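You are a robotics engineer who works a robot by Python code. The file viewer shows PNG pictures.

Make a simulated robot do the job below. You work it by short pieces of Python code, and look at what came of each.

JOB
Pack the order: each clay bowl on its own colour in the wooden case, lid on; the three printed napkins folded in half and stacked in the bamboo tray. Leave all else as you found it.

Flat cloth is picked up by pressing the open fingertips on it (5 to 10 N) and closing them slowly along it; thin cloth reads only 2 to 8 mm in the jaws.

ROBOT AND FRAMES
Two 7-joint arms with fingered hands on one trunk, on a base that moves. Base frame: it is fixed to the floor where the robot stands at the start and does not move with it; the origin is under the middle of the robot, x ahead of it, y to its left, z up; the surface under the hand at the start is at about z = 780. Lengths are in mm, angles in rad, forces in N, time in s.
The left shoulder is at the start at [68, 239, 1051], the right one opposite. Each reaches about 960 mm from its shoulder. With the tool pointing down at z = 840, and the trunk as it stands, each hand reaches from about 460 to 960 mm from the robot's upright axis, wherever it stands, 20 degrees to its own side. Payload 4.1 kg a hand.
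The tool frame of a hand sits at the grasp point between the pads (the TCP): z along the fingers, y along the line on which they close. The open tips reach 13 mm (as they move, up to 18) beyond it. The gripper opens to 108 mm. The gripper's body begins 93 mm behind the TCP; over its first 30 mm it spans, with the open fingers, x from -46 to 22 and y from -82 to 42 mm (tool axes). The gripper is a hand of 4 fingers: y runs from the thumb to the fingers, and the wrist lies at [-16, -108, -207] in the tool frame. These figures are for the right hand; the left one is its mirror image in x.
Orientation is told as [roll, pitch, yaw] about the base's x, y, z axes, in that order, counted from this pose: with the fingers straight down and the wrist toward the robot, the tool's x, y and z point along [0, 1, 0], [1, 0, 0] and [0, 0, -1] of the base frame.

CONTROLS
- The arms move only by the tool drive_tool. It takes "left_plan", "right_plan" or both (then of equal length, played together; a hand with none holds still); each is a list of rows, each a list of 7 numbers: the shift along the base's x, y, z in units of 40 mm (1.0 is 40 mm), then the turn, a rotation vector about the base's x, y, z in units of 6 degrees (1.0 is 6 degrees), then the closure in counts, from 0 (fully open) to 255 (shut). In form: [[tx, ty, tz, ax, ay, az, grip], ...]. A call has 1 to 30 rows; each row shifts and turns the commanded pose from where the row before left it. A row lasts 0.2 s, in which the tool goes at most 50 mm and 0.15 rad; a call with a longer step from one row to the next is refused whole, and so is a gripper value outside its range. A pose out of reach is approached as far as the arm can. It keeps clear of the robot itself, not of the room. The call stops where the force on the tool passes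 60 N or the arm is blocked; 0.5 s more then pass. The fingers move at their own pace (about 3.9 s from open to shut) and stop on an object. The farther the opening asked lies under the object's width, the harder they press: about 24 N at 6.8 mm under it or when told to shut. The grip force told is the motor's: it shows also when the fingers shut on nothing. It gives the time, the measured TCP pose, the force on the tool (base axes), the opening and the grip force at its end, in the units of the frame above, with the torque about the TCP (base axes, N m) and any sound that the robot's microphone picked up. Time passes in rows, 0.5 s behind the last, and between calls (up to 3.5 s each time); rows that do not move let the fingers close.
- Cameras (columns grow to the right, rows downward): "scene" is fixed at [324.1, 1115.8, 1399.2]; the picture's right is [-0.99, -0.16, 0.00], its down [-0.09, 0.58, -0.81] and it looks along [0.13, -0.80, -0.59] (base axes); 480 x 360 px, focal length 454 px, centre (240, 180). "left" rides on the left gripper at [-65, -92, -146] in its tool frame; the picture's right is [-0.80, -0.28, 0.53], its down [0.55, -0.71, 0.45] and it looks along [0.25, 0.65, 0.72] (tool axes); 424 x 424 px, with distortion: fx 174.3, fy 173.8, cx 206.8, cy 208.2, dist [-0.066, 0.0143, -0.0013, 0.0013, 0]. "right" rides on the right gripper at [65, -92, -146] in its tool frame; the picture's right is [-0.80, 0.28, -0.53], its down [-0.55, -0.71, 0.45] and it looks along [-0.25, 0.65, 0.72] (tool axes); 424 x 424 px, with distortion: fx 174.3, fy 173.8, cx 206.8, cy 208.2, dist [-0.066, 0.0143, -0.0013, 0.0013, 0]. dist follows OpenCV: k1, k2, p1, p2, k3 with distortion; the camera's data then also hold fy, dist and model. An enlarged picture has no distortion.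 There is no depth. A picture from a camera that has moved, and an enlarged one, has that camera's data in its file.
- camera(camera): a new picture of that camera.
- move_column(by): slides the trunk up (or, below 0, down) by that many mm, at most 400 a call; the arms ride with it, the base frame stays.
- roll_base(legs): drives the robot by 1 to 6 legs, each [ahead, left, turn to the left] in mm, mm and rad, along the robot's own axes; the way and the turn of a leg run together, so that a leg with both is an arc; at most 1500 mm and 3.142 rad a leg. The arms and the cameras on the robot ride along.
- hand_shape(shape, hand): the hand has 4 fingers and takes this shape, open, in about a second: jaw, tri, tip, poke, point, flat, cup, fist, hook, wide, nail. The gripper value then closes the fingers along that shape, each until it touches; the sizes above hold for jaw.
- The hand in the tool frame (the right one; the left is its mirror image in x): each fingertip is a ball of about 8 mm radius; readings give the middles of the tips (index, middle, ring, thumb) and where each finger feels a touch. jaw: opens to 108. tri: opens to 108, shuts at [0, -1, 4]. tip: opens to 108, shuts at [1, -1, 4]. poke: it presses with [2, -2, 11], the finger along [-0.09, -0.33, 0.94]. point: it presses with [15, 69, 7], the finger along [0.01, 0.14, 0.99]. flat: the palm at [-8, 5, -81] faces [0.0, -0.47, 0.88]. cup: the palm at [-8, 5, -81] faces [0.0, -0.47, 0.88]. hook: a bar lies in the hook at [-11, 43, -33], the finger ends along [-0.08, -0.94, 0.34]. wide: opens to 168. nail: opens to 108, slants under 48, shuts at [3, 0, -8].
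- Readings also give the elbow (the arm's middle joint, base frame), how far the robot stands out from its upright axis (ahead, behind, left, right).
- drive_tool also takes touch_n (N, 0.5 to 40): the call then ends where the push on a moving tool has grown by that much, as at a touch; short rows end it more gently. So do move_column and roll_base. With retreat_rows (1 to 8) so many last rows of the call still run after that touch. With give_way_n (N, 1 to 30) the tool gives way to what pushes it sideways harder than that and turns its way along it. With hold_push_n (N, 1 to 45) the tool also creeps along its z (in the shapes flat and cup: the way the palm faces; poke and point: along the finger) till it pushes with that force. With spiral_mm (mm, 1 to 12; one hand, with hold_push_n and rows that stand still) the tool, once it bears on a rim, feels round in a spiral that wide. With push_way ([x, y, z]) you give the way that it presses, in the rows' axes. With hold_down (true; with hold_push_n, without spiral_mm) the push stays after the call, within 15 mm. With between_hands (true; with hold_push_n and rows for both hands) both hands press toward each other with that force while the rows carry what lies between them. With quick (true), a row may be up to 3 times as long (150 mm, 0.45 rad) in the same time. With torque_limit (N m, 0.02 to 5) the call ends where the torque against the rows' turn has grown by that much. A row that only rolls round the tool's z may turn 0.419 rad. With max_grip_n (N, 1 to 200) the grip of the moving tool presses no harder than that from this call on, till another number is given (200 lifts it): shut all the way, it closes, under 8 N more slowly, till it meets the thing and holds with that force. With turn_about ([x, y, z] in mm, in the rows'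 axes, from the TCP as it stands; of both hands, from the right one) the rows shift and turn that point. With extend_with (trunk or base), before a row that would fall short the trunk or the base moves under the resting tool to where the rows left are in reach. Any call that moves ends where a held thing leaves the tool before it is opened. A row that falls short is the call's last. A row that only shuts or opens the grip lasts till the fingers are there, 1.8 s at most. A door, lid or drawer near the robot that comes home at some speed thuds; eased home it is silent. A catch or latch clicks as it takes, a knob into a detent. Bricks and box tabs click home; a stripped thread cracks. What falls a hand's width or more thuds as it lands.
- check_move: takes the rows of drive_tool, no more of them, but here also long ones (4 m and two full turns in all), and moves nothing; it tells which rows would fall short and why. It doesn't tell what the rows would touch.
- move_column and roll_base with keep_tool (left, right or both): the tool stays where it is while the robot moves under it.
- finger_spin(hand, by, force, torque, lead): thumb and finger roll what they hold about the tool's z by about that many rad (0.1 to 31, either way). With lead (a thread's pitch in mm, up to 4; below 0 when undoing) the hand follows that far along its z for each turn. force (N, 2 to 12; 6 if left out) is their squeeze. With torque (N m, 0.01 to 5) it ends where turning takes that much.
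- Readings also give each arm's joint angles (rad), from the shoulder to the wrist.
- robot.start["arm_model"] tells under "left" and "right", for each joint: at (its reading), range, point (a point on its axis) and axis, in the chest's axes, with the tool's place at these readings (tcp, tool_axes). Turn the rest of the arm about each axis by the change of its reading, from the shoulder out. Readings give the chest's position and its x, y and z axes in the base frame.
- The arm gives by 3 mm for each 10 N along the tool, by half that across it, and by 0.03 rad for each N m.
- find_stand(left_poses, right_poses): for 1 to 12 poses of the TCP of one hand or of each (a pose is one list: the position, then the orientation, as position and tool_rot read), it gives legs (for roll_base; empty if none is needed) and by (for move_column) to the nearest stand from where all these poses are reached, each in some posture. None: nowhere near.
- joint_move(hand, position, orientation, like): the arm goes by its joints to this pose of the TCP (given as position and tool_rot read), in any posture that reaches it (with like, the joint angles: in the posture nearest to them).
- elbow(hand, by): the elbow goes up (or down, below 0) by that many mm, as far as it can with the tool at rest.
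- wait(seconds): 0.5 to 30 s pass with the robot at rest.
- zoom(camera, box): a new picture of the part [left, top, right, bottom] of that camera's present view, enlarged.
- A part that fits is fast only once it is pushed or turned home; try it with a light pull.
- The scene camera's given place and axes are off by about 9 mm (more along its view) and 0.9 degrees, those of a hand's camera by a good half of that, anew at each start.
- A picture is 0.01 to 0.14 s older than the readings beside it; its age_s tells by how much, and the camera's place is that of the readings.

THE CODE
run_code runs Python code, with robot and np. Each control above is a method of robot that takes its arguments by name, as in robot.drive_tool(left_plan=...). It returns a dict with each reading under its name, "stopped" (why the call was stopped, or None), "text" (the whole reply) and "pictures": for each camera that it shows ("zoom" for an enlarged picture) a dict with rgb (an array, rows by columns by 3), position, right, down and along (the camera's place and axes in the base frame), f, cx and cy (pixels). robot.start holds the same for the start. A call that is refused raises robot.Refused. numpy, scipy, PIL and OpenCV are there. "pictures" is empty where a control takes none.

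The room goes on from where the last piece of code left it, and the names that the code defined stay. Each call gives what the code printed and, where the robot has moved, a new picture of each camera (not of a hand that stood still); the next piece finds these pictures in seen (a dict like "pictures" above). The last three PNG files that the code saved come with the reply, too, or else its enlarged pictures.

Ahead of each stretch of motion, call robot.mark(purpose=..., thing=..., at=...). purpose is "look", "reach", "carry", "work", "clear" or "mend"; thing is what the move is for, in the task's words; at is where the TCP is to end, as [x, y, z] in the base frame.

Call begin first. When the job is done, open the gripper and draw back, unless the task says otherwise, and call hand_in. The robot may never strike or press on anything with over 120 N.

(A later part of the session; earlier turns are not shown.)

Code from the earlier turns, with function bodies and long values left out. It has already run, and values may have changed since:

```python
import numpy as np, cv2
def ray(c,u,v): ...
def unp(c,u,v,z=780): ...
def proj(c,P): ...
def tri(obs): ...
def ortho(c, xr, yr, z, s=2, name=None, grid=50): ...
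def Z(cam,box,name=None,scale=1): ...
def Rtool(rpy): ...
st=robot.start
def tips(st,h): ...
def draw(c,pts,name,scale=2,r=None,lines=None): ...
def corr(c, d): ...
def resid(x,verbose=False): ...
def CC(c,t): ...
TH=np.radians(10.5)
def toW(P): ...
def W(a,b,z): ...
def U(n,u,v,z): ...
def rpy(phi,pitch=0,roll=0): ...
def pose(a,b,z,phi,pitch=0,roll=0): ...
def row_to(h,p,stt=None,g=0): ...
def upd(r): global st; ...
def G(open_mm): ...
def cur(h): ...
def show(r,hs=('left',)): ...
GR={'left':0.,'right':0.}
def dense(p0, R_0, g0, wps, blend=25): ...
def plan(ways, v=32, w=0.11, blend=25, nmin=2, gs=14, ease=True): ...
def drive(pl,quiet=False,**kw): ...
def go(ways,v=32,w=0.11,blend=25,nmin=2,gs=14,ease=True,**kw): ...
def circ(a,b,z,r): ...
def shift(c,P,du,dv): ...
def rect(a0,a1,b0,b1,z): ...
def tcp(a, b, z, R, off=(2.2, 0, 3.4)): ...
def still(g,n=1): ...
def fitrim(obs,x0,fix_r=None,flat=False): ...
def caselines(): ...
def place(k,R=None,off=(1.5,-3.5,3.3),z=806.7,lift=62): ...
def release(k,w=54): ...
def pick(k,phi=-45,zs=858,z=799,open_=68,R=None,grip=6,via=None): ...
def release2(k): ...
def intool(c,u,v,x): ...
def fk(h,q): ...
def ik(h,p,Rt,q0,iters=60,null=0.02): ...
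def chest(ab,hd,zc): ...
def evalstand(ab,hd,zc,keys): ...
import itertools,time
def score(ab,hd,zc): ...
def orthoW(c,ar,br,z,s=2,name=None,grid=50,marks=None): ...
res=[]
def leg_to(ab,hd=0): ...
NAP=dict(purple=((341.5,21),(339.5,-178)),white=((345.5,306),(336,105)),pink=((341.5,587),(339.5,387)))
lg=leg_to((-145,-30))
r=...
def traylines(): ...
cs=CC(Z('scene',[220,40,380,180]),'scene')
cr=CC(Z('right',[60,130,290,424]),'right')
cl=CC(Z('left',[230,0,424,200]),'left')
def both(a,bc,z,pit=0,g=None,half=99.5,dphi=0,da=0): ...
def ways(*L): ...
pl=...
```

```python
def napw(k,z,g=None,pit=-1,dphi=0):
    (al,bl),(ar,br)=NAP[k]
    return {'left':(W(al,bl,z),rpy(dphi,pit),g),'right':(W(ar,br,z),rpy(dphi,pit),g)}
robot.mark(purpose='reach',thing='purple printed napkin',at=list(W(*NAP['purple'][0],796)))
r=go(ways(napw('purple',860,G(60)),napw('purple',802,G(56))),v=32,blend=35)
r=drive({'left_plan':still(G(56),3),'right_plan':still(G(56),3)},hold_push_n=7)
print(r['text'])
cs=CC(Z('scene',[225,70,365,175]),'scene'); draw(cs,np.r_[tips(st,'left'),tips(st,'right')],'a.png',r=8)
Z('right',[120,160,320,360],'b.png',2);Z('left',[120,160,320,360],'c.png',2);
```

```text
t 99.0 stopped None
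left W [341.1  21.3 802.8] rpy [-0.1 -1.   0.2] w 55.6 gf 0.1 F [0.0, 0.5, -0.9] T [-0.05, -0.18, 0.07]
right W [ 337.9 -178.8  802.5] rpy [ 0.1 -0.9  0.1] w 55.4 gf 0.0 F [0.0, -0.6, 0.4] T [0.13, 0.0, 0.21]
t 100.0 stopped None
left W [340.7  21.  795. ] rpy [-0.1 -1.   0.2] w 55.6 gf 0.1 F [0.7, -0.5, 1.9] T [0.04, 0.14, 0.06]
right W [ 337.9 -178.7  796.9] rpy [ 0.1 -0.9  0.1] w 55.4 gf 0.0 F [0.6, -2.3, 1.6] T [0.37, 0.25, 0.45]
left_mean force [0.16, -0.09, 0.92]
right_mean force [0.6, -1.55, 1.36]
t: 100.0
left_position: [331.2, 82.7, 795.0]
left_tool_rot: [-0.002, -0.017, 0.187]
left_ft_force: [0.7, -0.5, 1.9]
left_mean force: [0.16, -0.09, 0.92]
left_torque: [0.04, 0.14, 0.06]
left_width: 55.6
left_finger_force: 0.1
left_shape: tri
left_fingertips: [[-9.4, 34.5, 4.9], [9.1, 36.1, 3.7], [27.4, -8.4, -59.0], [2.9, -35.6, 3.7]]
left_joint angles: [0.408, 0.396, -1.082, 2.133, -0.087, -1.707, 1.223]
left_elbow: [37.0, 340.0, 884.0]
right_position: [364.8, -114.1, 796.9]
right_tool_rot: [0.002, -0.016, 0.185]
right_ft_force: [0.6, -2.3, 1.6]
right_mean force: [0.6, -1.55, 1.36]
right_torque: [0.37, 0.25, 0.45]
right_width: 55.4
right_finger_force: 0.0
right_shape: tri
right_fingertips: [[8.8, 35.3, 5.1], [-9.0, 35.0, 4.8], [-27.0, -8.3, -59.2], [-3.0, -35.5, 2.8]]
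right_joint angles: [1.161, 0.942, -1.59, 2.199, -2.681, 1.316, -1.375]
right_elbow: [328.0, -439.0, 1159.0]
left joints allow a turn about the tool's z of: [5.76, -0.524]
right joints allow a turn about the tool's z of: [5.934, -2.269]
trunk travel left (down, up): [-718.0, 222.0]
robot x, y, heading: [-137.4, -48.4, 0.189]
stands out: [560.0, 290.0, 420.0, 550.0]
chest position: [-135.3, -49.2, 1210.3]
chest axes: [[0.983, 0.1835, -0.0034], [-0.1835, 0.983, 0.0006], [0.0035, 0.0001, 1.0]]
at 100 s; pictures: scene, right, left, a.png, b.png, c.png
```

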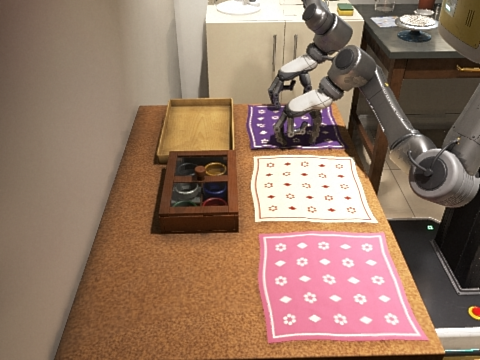

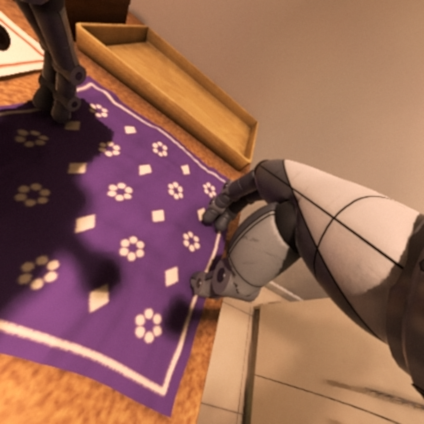

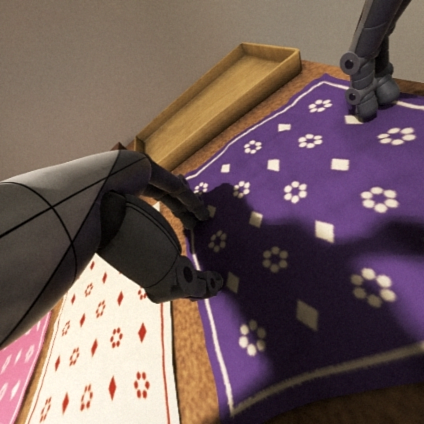

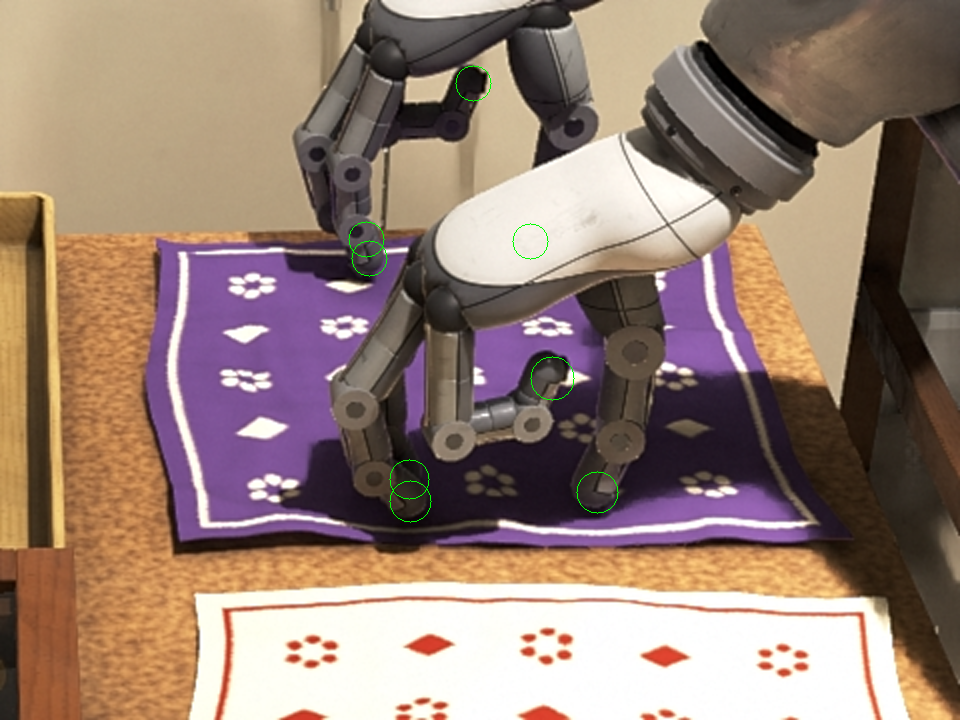

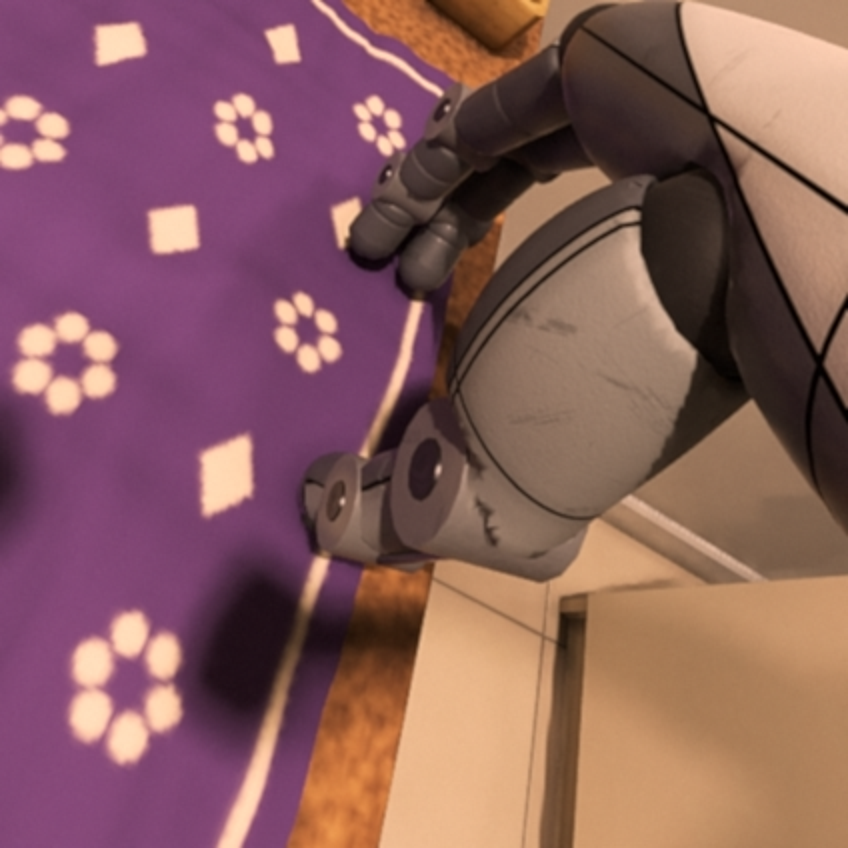

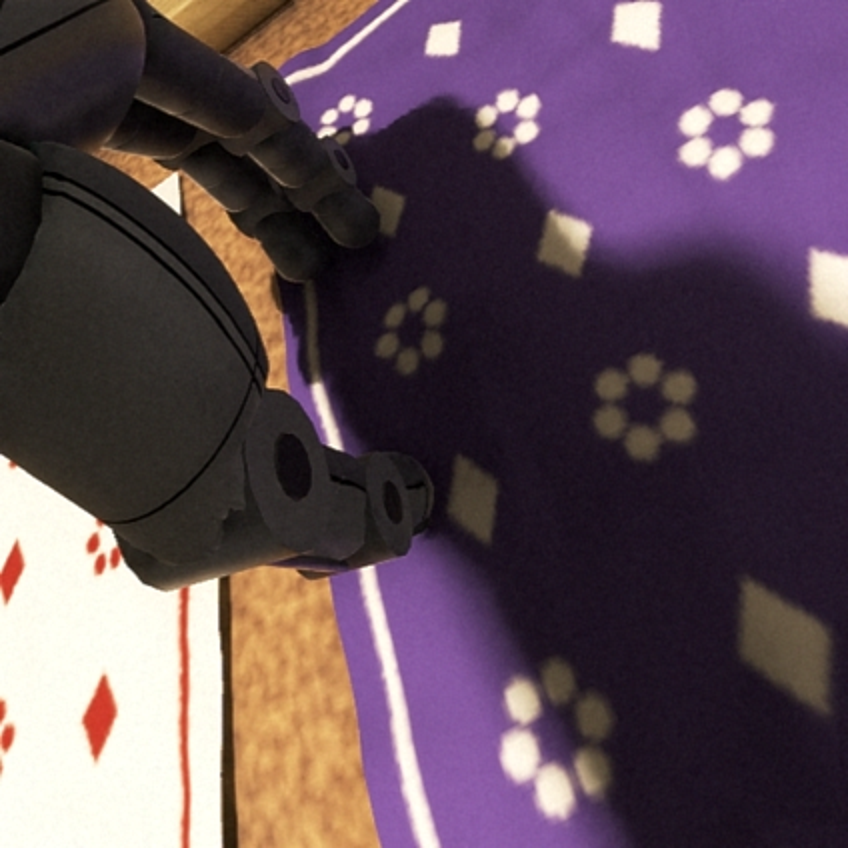

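```python
robot.mark(purpose='work',thing='purple printed napkin',at=list(W(*NAP['purple'][0],794)))
r=drive({'left_plan':still(G(56),6),'right_plan':still(G(56),6)},hold_push_n=7)
print(r['left_fingertips'],r['right_fingertips'])
if r['left_ft_force'][2]>4.5 and r['right_ft_force'][2]>4.5:
    rows=[[0,0,0,0,0,0,float(g)] for g in np.linspace(G(56),255,15)[1:]]+still(255,3)
    r=drive({'left_plan':rows,'right_plan':rows},hold_push_n=7,max_grip_n=16)
    print(r['left_fingertips'],r['right_fingertips'])
cs=CC(Z('scene',[225,70,365,175]),'scene'); draw(cs,np.r_[tips(st,'left'),tips(st,'right')],'a.png',r=8)
Z('right',[20,60,320,360],'b.png',2);Z('left',[104,60,404,360],'c.png',2);
```

```text
t 101.5 stopped None
left W [340.9  21.2 791.7] rpy [-0.1 -0.8  0.2] w 55.6 gf 0.0 F [0.8, 1.3, 7.6] T [0.12, 0.34, -0.05]
right W [ 337.9 -178.4  793.1] rpy [ 0.  -0.8  0.2] w 55.4 gf 0.2 F [2.0, -4.0, 7.5] T [0.29, 0.49, 0.43]
left_mean force [0.81, 0.36, 3.9]
left_touch [None, None, None, [-0.2, -39.9, 12.4]]
right_mean force [1.66, -2.83, 3.42]
right_touch [None, None, None, [0.2, -39.8, 12.7]]
[[-9.4, 34.5, 4.9], [9.1, 36.1, 3.7], [27.4, -8.4, -59.0], [2.9, -35.6, 3.7]] [[8.8, 35.3, 5.1], [-9.0, 35.0, 4.8], [-27.0, -8.3, -59.2], [-3.0, -34.8, 2.4]]
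t 104.1 stopped stopped in row 5 (right hand): the held thing left the tool; the commanded pose is now the measured one
left W [342.   20.8 790.4] rpy [-0.1 -1.1  0.3] w 22.5 gf 10.2 F [0.8, -0.4, 1.4] T [0.0, -0.02, 0.13]
right W [ 339.9 -178.4  793.2] rpy [ 0.1 -0.9  0.1] w 35.8 gf 0.0 F [0.0, -0.8, 3.2] T [0.35, -0.19, 0.32]
left_mean force [2.28, 0.3, 6.02]
right_mean force [0.72, -1.69, 5.59]
[[-8.7, 16.6, 3.3], [10.7, 15.9, 1.6], [27.4, -7.1, -67.8], [-1.1, -8.4, 0.2]] [[9.4, 26.7, 3.8], [-9.1, 26.2, 4.1], [-27.0, -8.2, -59.6], [-0.8, -24.1, 2.4]]
at 104 s; pictures: scene, right, left, a.png, b.png, c.png
```

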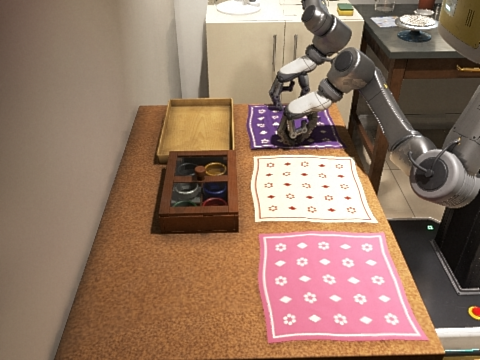

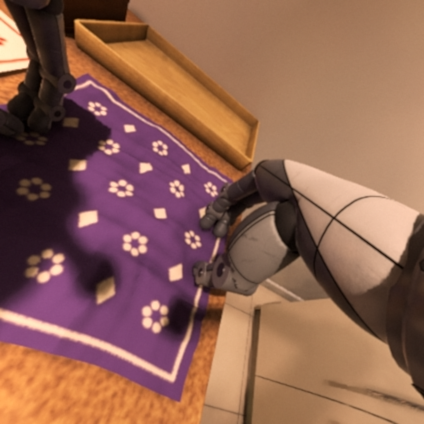

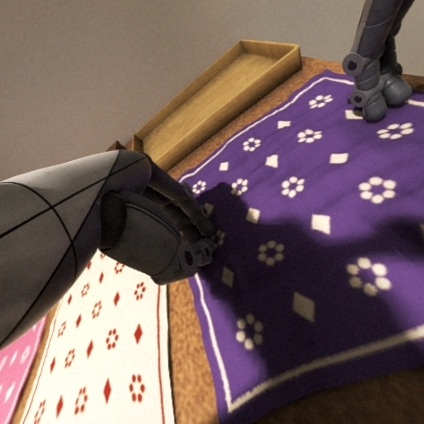

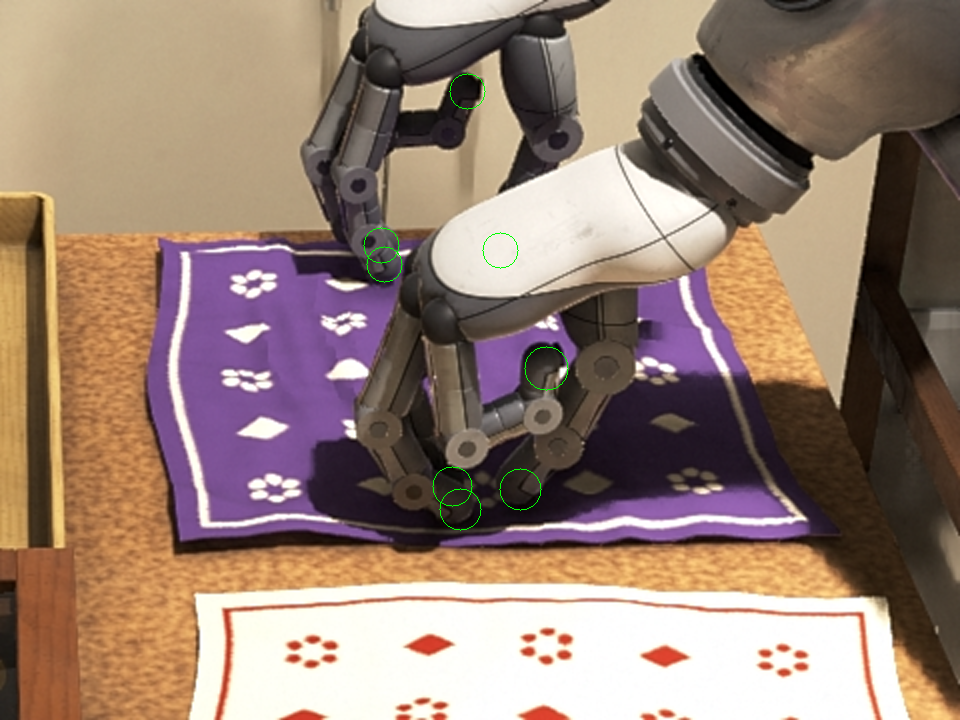

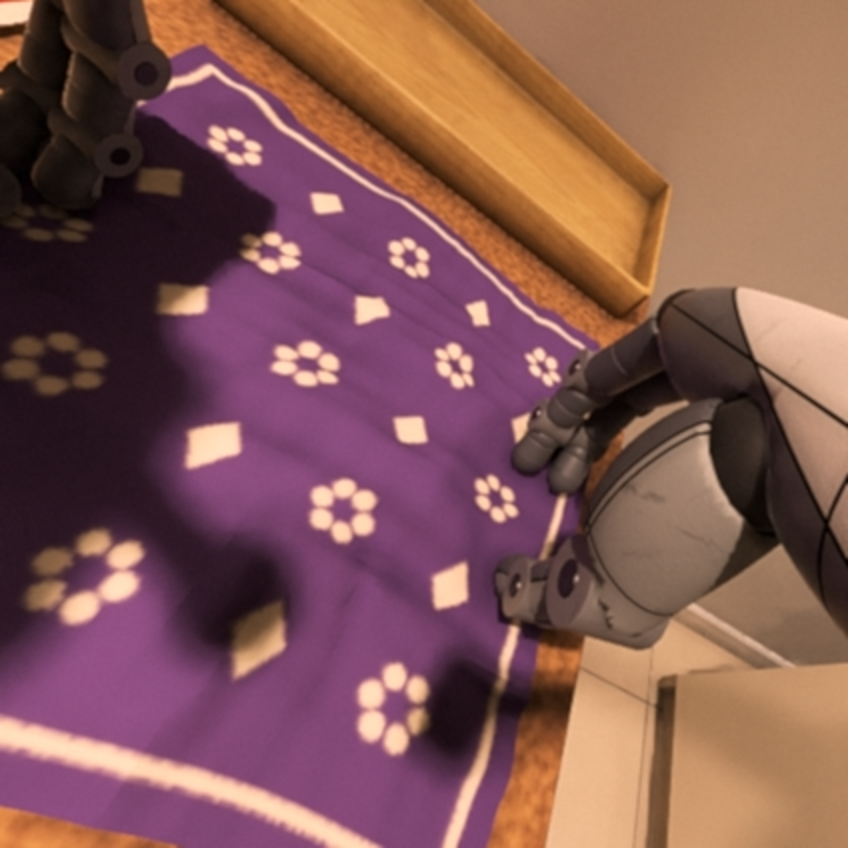

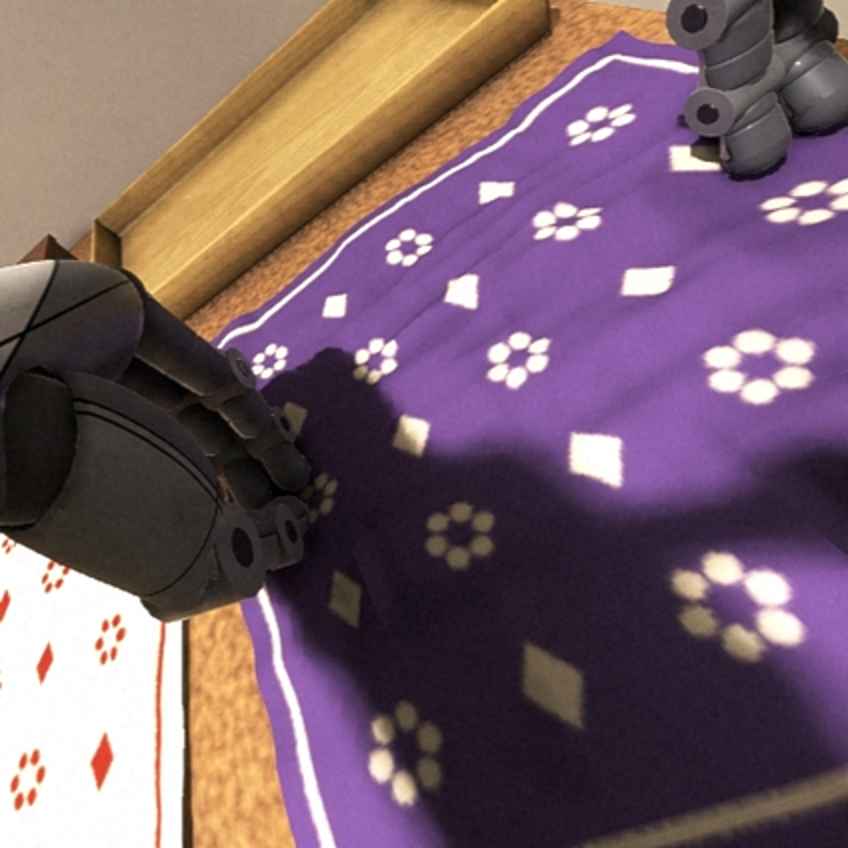

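```python
print(r['text'][:1500])
Z('scene',[268,118,328,163],'a.png',2)
Z('right',[0,70,100,170],'b.png',2);Z('left',[330,50,424,144],'c.png',2);
```

```text
t: 104.1
left_position: [332.5, 82.8, 790.4]
left_tool_rot: [-0.002, -0.019, 0.189]
left_ft_force: [0.8, -0.4, 1.4]
left_mean force: [2.28, 0.3, 6.02]
left_torque: [0.0, -0.02, 0.13]
left_width: 22.5
left_finger_force: 10.2
left_shape: tri
left_fingertips: [[-8.7, 16.6, 3.3], [10.7, 15.9, 1.6], [27.4, -7.1, -67.8], [-1.1, -8.4, 0.2]]
left_joint angles: [0.403, 0.396, -1.082, 2.119, -0.094, -1.691, 1.225]
left_elbow: [35.0, 339.0, 883.0]
right_position: [366.7, -113.5, 793.2]
right_tool_rot: [0.002, -0.016, 0.185]
right_ft_force: [0.0, -0.8, 3.2]
right_mean force: [0.72, -1.69, 5.59]
right_torque: [0.35, -0.19, 0.32]
right_width: 35.8
right_finger_force: 0.0
right_shape: tri
right_fingertips: [[9.4, 26.7, 3.8], [-9.1, 26.2, 4.1], [-27.0, -8.2, -59.6], [-0.8, -24.1, 2.4]]
right_joint angles: [1.155, 0.937, -1.592, 2.189, -2.686, 1.309, -1.375]
right_elbow: [328.0, -438.0, 1157.0]
left joints allow a turn about the tool's z of: [5.76, -0.524]
right joints allow a turn about the tool's z of: [5.934, -2.269]
trunk travel left (down, up): [-717.0, 223.0]
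robot x, y, heading: [-137.3, -48.4, 0.189]
stands out: [550.0, 290.0, 420.0, 550.0]
chest position: [-135.3, -49.1, 1210.2]
chest axes: [[0.983, 0.1836, -0.0034], [-0.1836, 0.983, 0.0005], [0.0034, 0.0002, 1.0]]
stopped in row 5 (right hand): the held thing left the tool; the commanded pose is now the measured one
at 104 s; pictures: a.png, b.png, c.png
```

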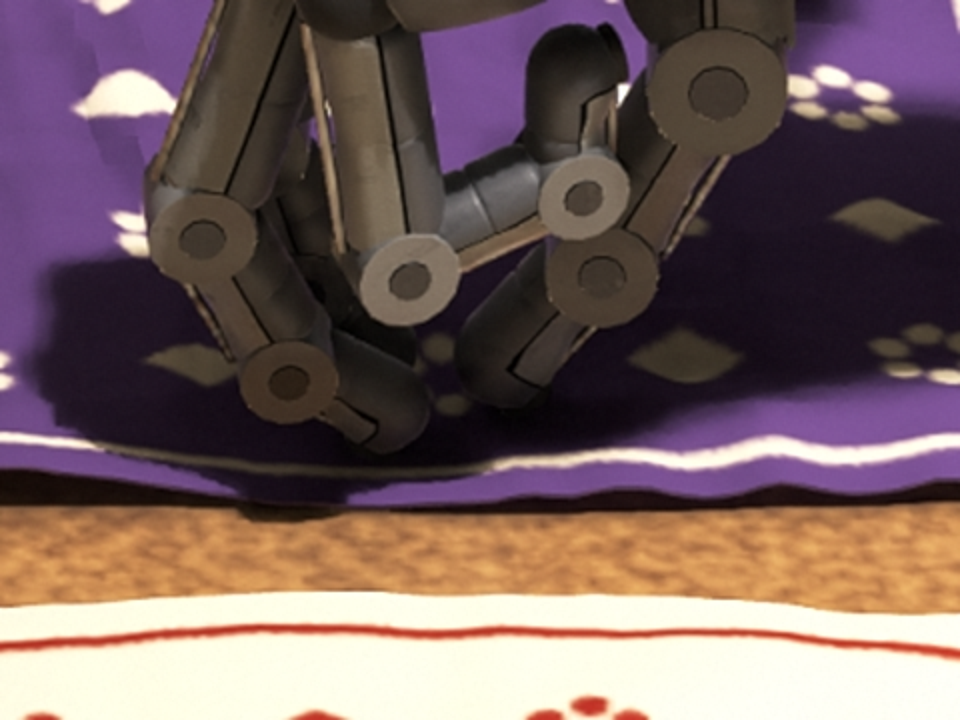

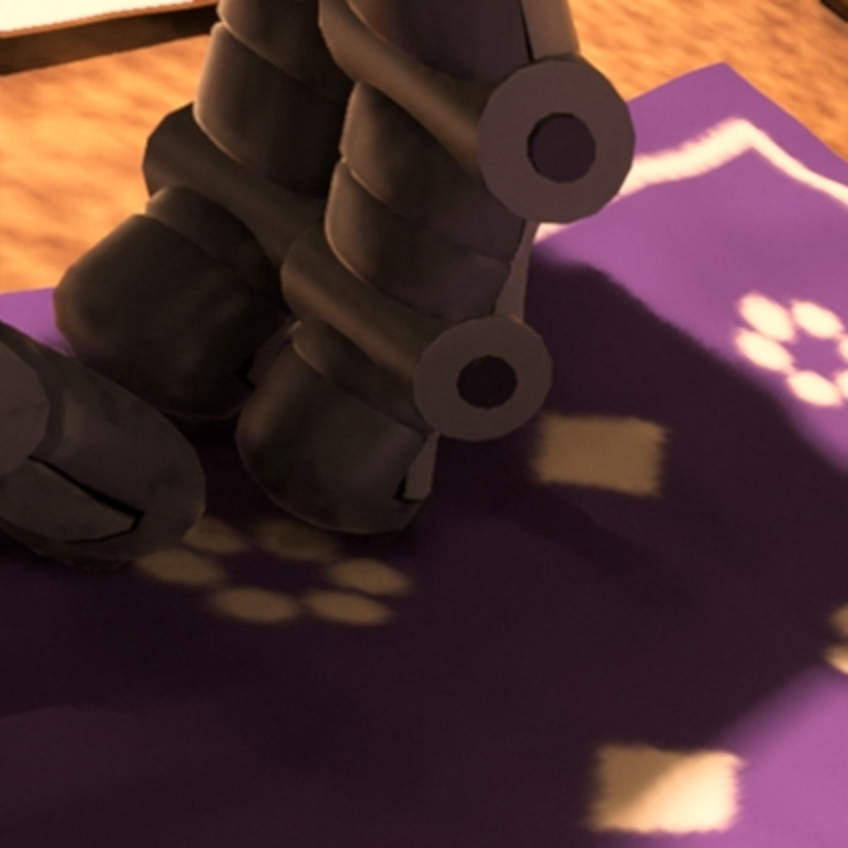

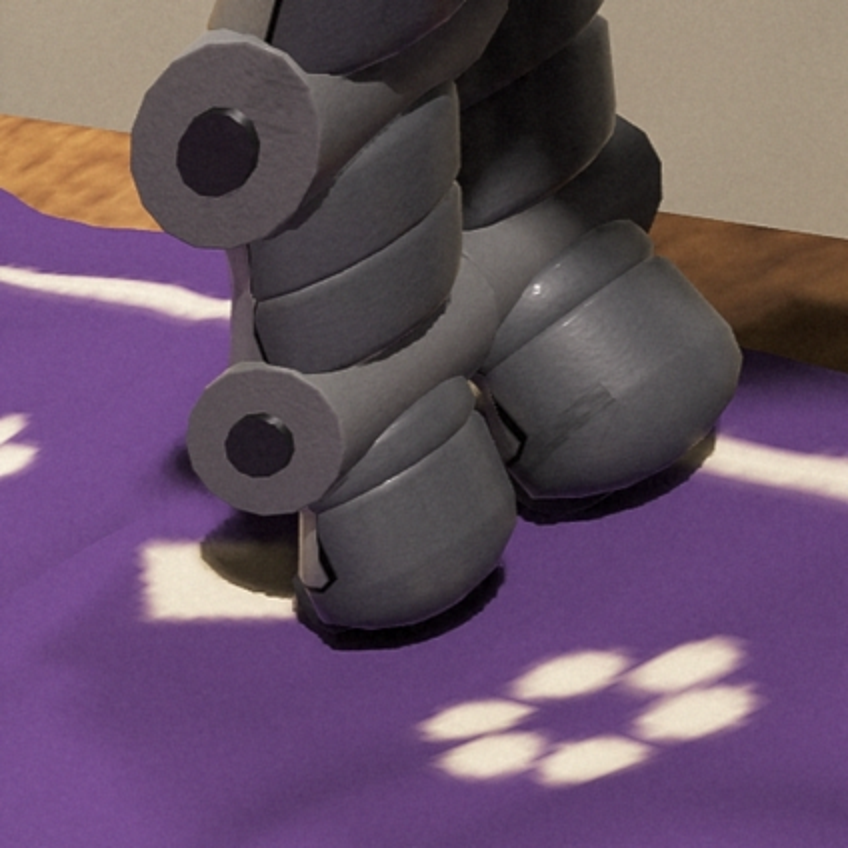

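```python
robot.mark(purpose='mend',thing='purple printed napkin',at=list(W(*NAP['purple'][0],794)))
GR['left']=GR['right']=G(36)
r=go(ways(napw('purple',812,G(38),pit=0)),v=12,quiet=True)
upd(robot.hand_shape(shape='jaw',hand='left')); r=upd(robot.hand_shape(shape='jaw',hand='right')); GR['left']=GR['right']=0
show(r,('left','right')); print(r['left_fingertips'],r['right_fingertips'])
cs=CC(Z('scene',[235,80,355,170]),'scene'); draw(cs,np.r_[tips(st,'left'),tips(st,'right')],'a.png',r=8)
P={h:CC(robot.camera(camera=h)['pictures'][h],h) for h in ('left','right')}
orthoW(P['left'],(190,490),(-230,80),783,s=2.6,name='b.png',grid=25)
orthoW(P['right'],(190,490),(-230,80),783,s=2.6,name='c.png',grid=25);
```

```text
t 108.2 stopped None
left W [341.2  20.9 811.6] rpy [-0.1 -0.1  0.2] w 108.0 gf 0.2 F [-1.4, 0.3, -1.2] T [-0.04, -0.29, -0.03]
right W [ 337.3 -178.8  810.4] rpy [ 0.1 -0.3  0.1] w 104.3 gf 0.0 F [0.2, -1.9, -2.4] T [0.39, -0.11, 0.22]
[[-8.9, 60.1, 4.0], [9.9, 62.3, 5.6], [28.4, 61.5, -0.6], [6.9, -61.0, 1.9]] [[8.7, 57.9, 4.4], [-8.9, 61.0, 4.8], [-28.1, 54.5, 2.1], [-6.5, -59.5, 2.0]]
at 108 s; pictures: scene, right, left, a.png, b.png, c.png
```

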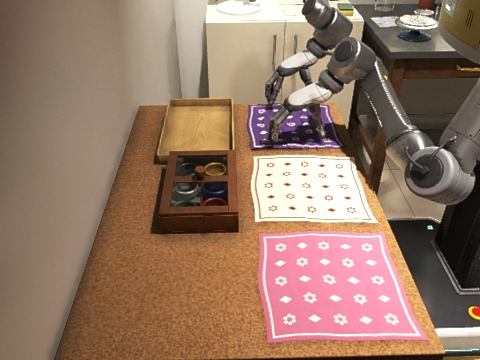

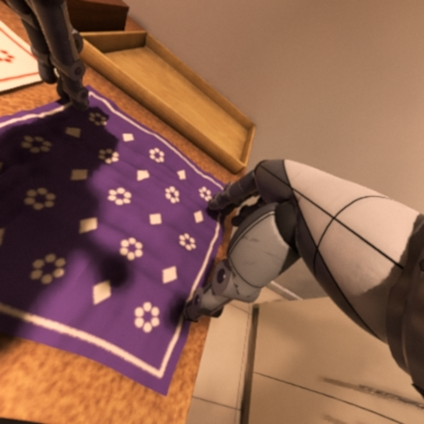

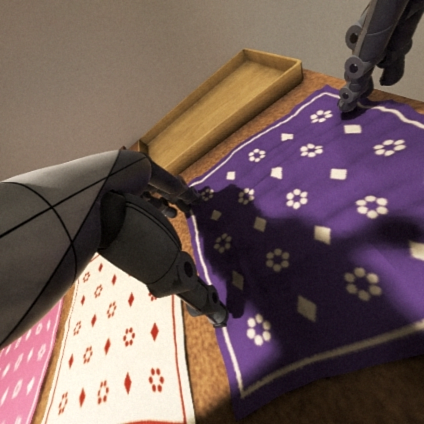

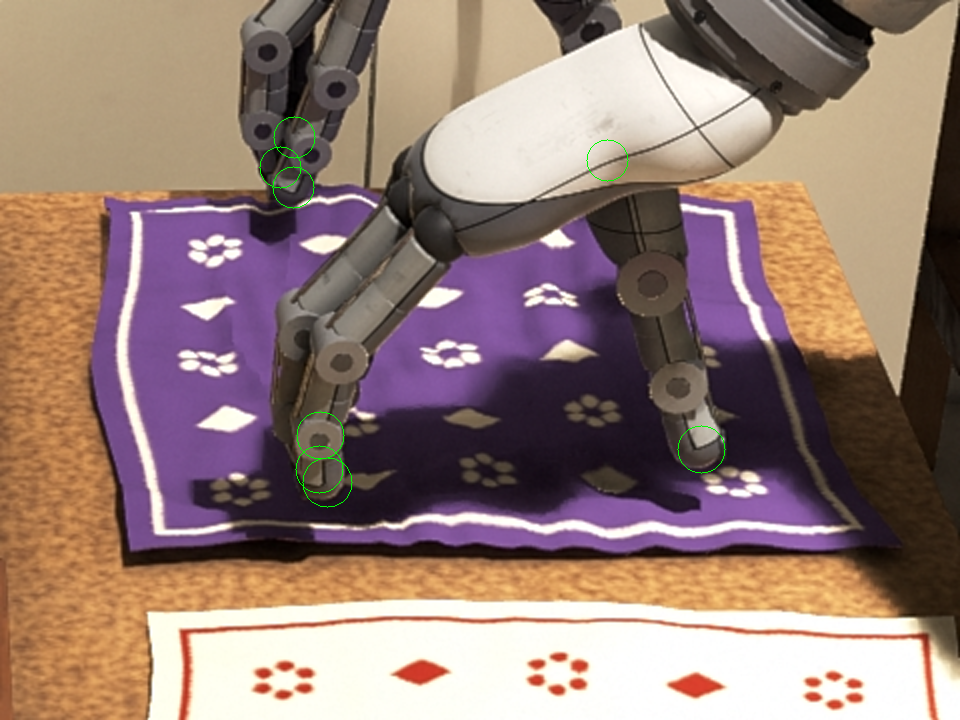

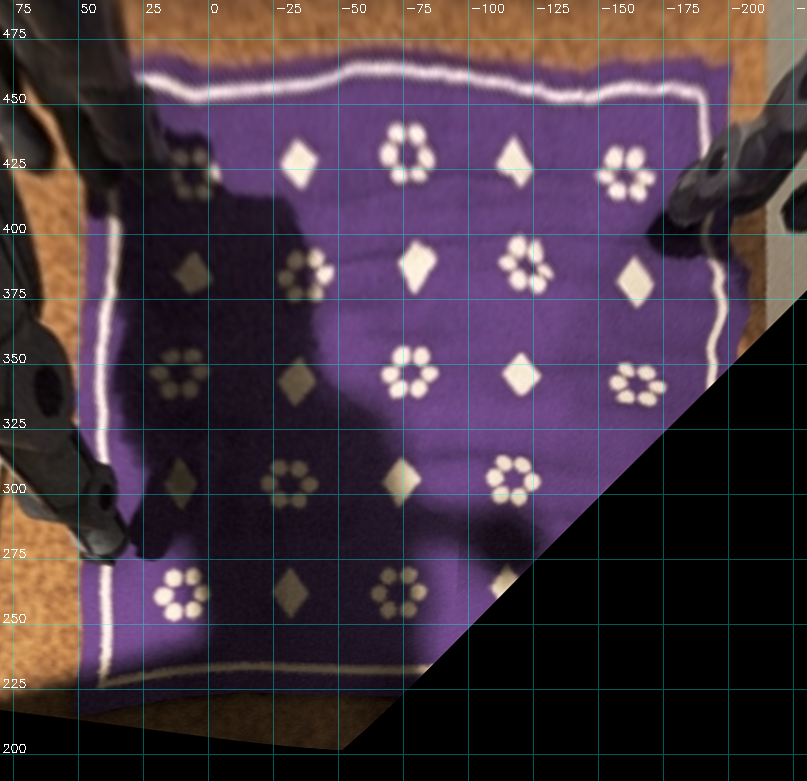

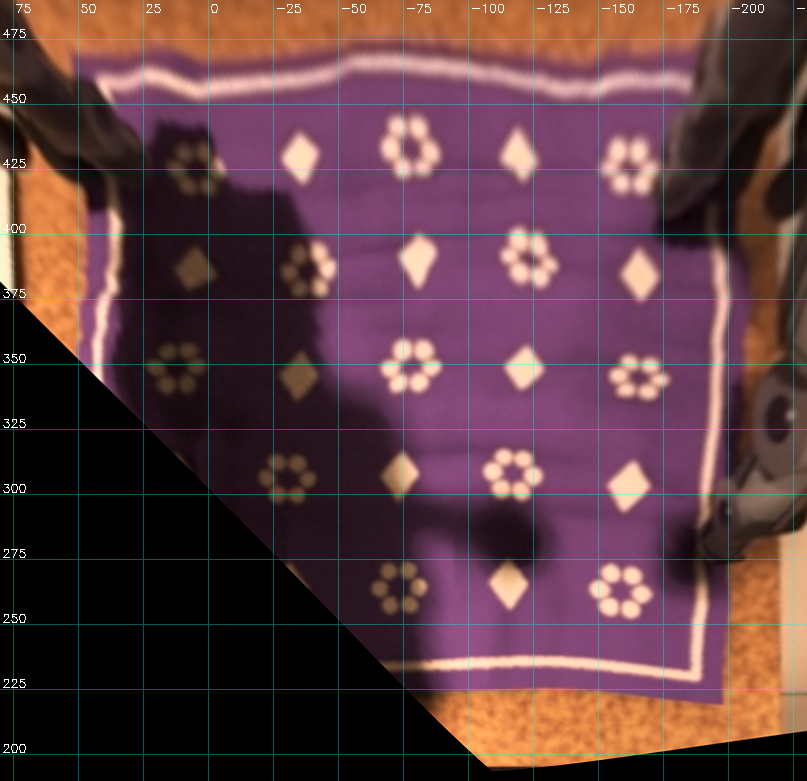

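```python
NAP['purple']=((343.5,19),(342.5,-175))
def press(k,n=7,f=8):
    r=drive({'left_plan':still(0,n),'right_plan':still(0,n)},hold_push_n=f)
    print(r['left_fingertips'],r['right_fingertips']); return r
def gather(g0=0,g1=255,step=11,f=8,grip=20,tail=3):
    gl=list(np.arange(g0+step,g1,step))+[g1]*(tail+1)
    import re
    for tr in range(4):
        rows=[[0,0,0,0,0,0,float(g)] for g in gl]
        r=drive({'left_plan':rows,'right_plan':rows},hold_push_n=f,max_grip_n=grip)
        print(r['left_fingertips'],r['right_fingertips'])
        if r['stopped'] and 'left the tool' in r['stopped']:
            k=int(re.search(r'row (\d+)',r['stopped']).group(1)); gl=gl[k:] or [g1]*2
        else: break
    return r
def look():
    cs=CC(Z('scene',[225,70,365,175]),'scene'); draw(cs,None,'a.png')
    Z('right',[20,60,320,360],'b.png',2);Z('left',[104,60,404,360],'c.png',2)
robot.mark(purpose='work',thing='purple printed napkin',at=list(W(*NAP['purple'][0],793)))
go(ways(napw('purple',796,0,pit=-0.5)),v=10,quiet=True)
r=press('purple')
if r['left_ft_force'][2]>4.5 and r['right_ft_force'][2]>4.5:
    r=gather(g1=130,tail=0)
look()
```

```text
t 111.3 stopped None
left W [343.7  19.1 790.2] rpy [ 0.  -0.8 -0.2] w 107.8 gf 0.0 F [0.0, 0.4, 7.7] T [0.12, -0.19, 0.06]
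right W [ 342.6 -175.2  791.5] rpy [ 0.  -0.9 -0.1] w 103.4 gf 0.2 F [-1.2, -2.0, 8.0] T [0.12, -0.27, 0.23]
left_mean force [-0.17, 0.08, 5.31]
right_mean force [-0.84, -1.82, 4.43]
[[-8.9, 60.1, 4.0], [10.6, 61.8, 4.0], [28.4, 61.5, -0.6], [6.9, -61.0, 1.9]] [[9.1, 61.0, 4.3], [-8.9, 61.0, 4.8], [-27.8, 62.0, 0.1], [-6.6, -61.3, 1.9]]
t 120.2 stopped None
left W [345.1  18.4 790.2] rpy [-0.1 -0.6 -0.2] w 34.5 gf 4.9 F [4.3, 0.1, 5.4] T [0.01, -0.11, 0.12]
right W [ 342.7 -175.2  792.8] rpy [-0.3 -0.3 -0. ] w 55.1 gf 14.3 F [-2.6, -1.9, 9.1] T [0.38, -0.28, 0.05]
left_mean force [1.66, -0.45, 7.97]
right_mean force [-0.28, -1.14, 7.85]
[[-7.6, 23.0, 3.7], [10.0, 24.2, 3.2], [27.0, 22.8, 0.1], [-1.3, -11.8, 0.5]] [[9.5, 33.9, 4.0], [-10.0, 32.1, 4.1], [-26.5, 32.0, -0.2], [-4.0, -37.4, 2.7]]
at 121 s; pictures: scene, right, left, a.png, b.png, c.png
```

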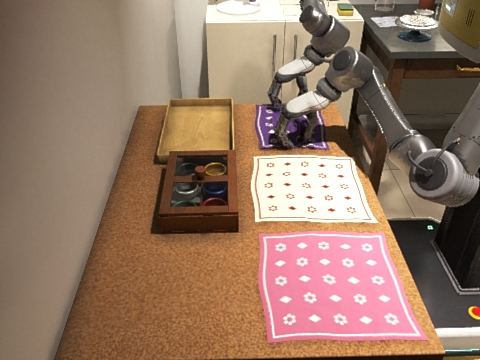

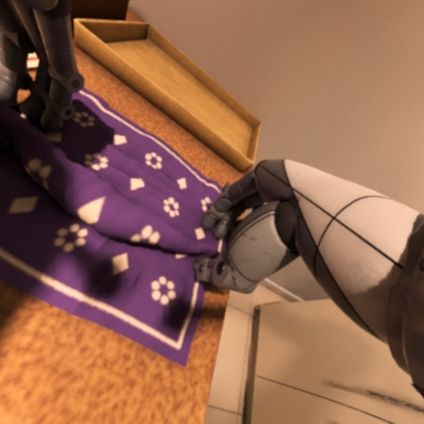

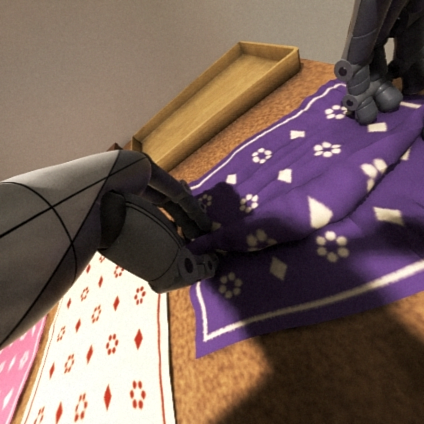

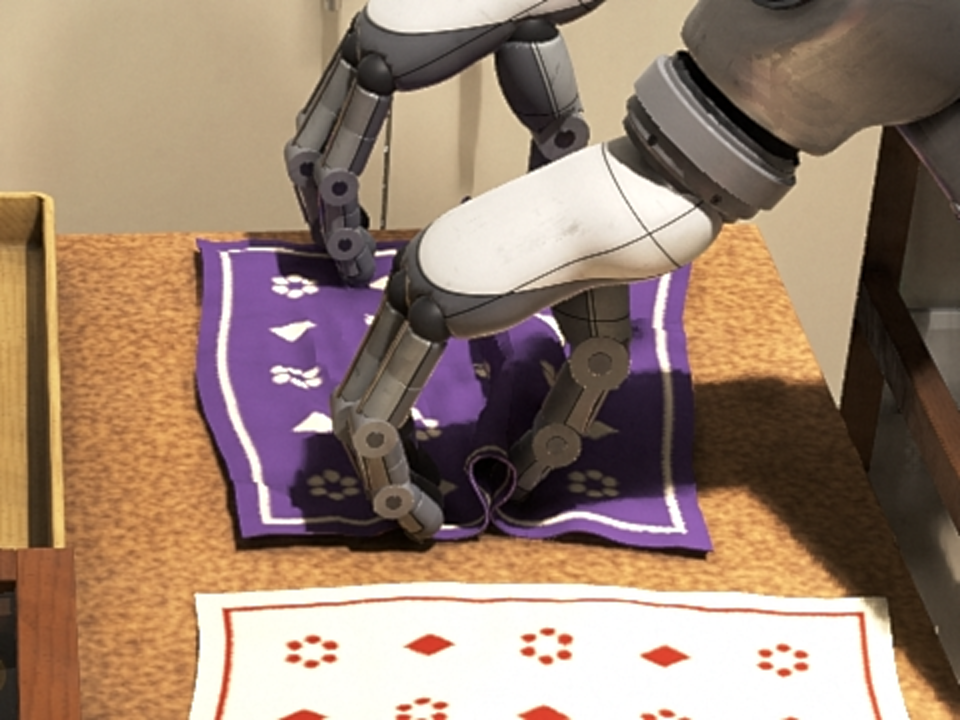

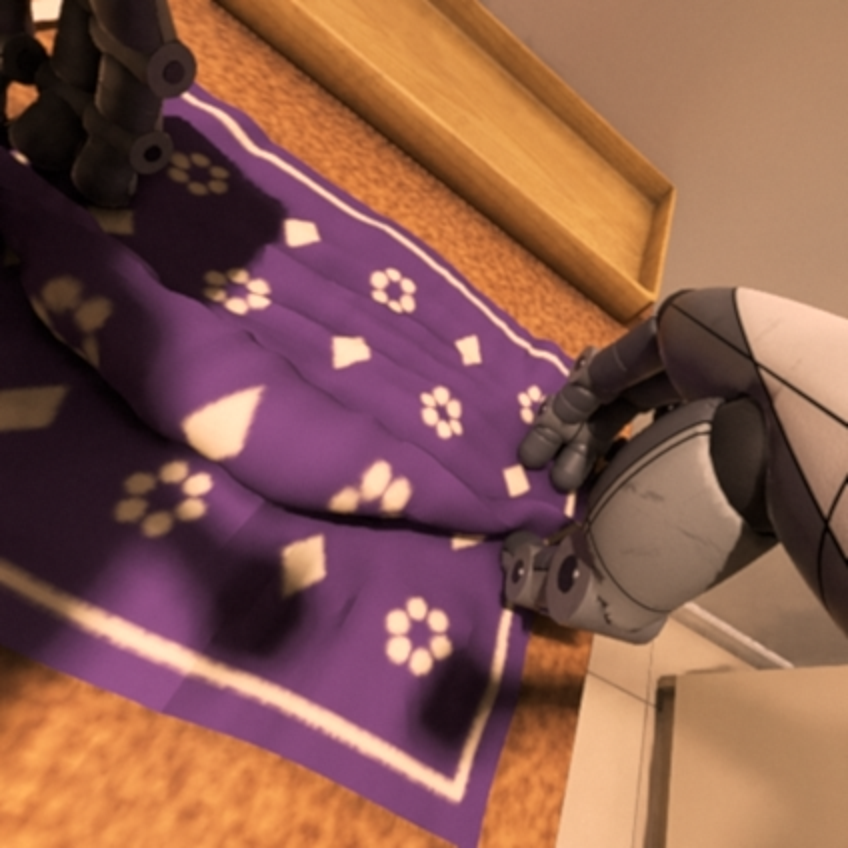

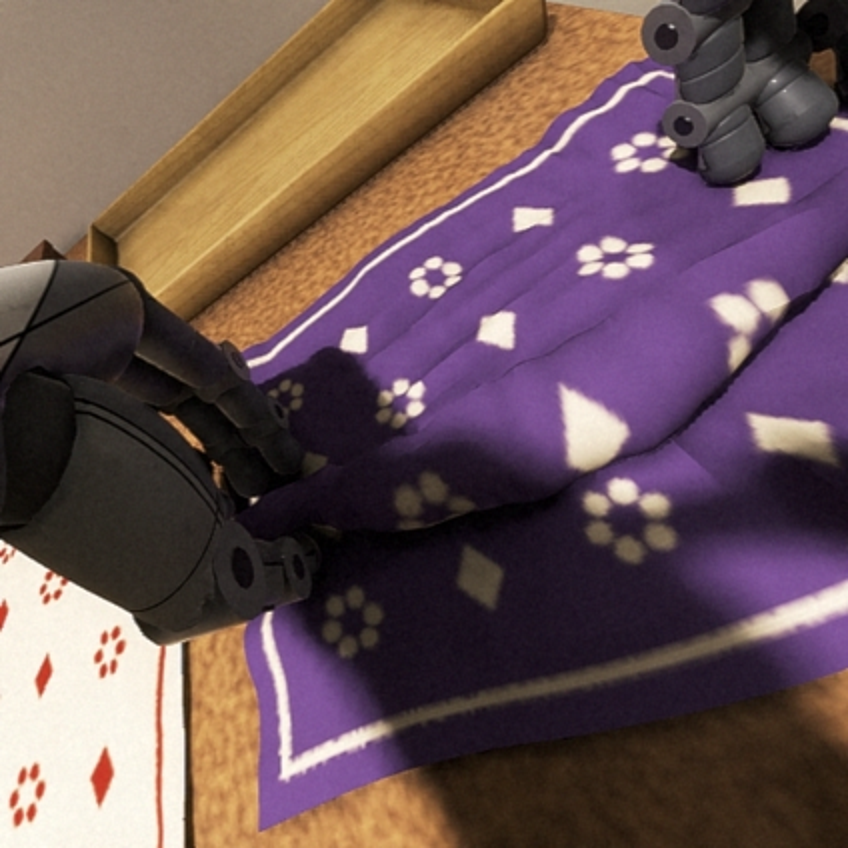

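```python
def tops(ar=(190,490),br=(-230,80),z=782.5,sbox=[225,70,365,175],s=2.6):
    mk=[toW(p)[:2] for h in ('left','right') for p in tips(st,h)[[0,1,3]]]
    cs=CC(Z('scene',sbox),'scene')
    orthoW(cs,ar,br,z,s=s,name='a.png',grid=25,marks=mk)
    for h,n in (('left','b.png'),('right','c.png')):
        orthoW(CC(robot.camera(camera=h)['pictures'][h],h),ar,br,z,s=s,name=n,grid=25,marks=mk)
tops()
```

```text
at 121 s; pictures: a.png, b.png, c.png
```

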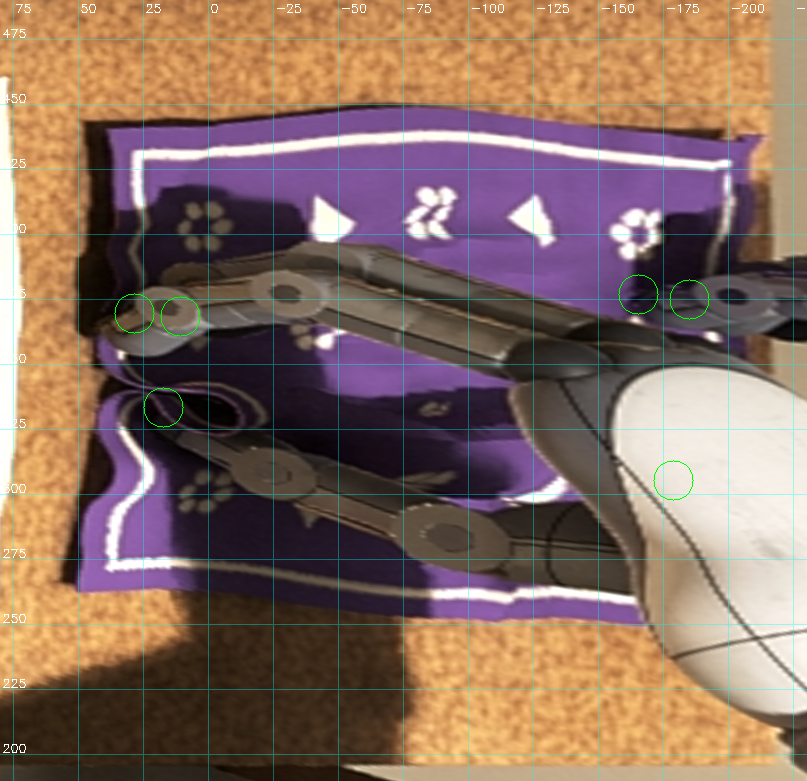

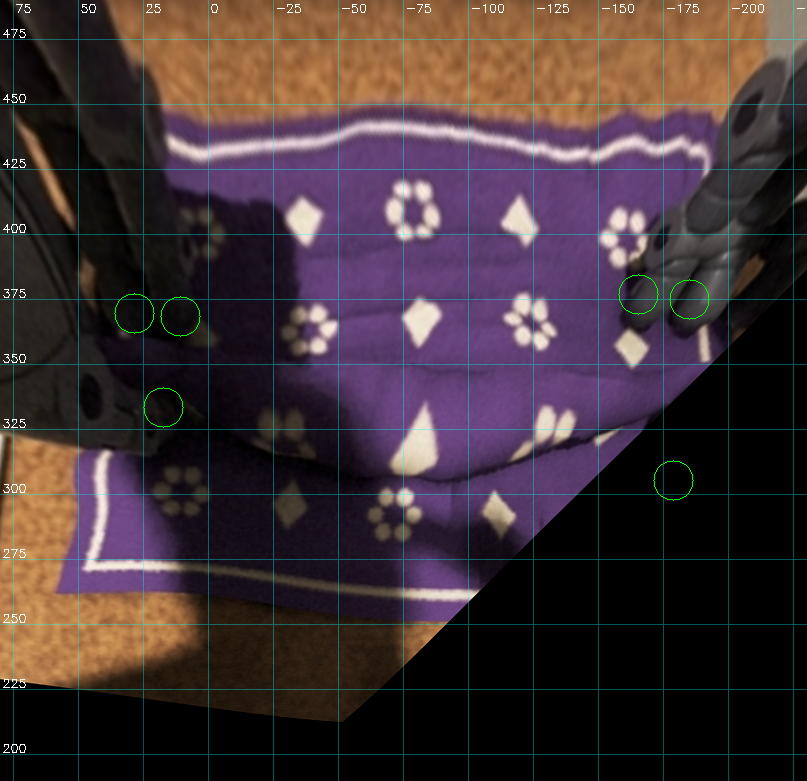

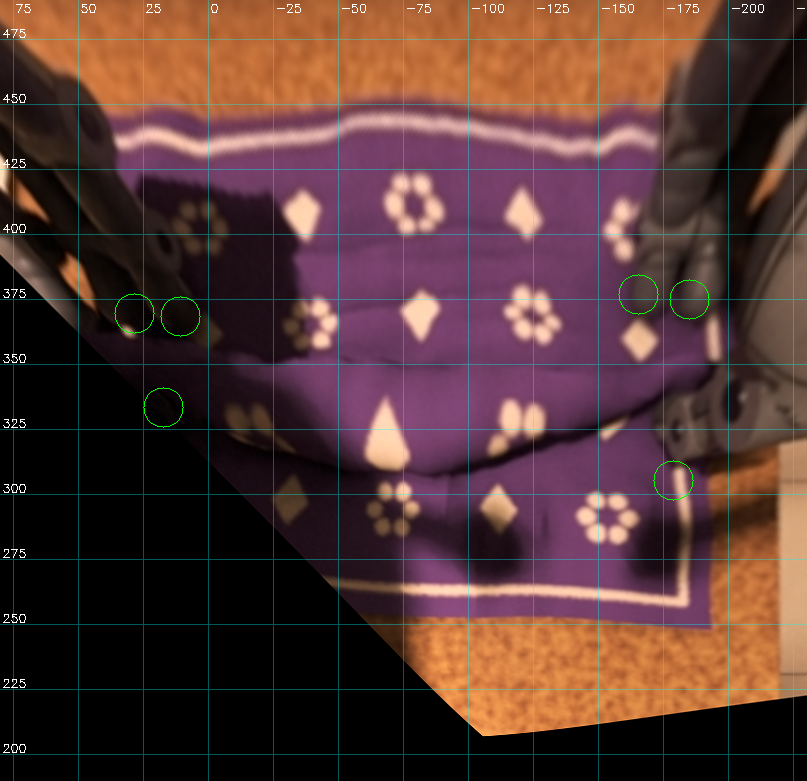

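```python
def rows_shift(da,n,gl,db=0,dz=0):
    return [[float(x) for x in list(W(da,db,dz)/40/n*(i<n))+[0,0,0,g]] for i,g in enumerate(gl)]
gl=[135,145,160,175,190,205,220,235,255,255,255,255]
r=drive({'left_plan':rows_shift(16,6,gl),'right_plan':rows_shift(18,6,gl)},hold_push_n=6,max_grip_n=20)
print(r['left_fingertips'],r['right_fingertips'])
look()
```

```text
t 124.3 stopped None
left W [360.   18.7 792. ] rpy [-0.1 -0.5 -0.2] w 5.9 gf 20.2 F [2.7, -1.8, 6.8] T [0.06, 0.1, 0.12]
right W [ 361.4 -176.5  792.6] rpy [-0.2 -0.4 -0.1] w 5.9 gf 20.0 F [-0.8, -4.7, 8.2] T [0.35, -0.19, 0.39]
left_mean force [2.28, -1.56, 7.27]
right_mean force [0.51, -3.77, 7.55]
[[-8.7, 11.2, 4.6], [10.2, 9.5, 2.9], [27.0, 6.3, 0.2], [-2.0, -2.0, -0.2]] [[9.3, 10.4, 4.1], [-10.1, 6.2, 1.0], [-27.2, 7.1, 1.6], [3.0, 2.7, -2.0]]
at 124 s; pictures: scene, right, left, a.png, b.png, c.png
```

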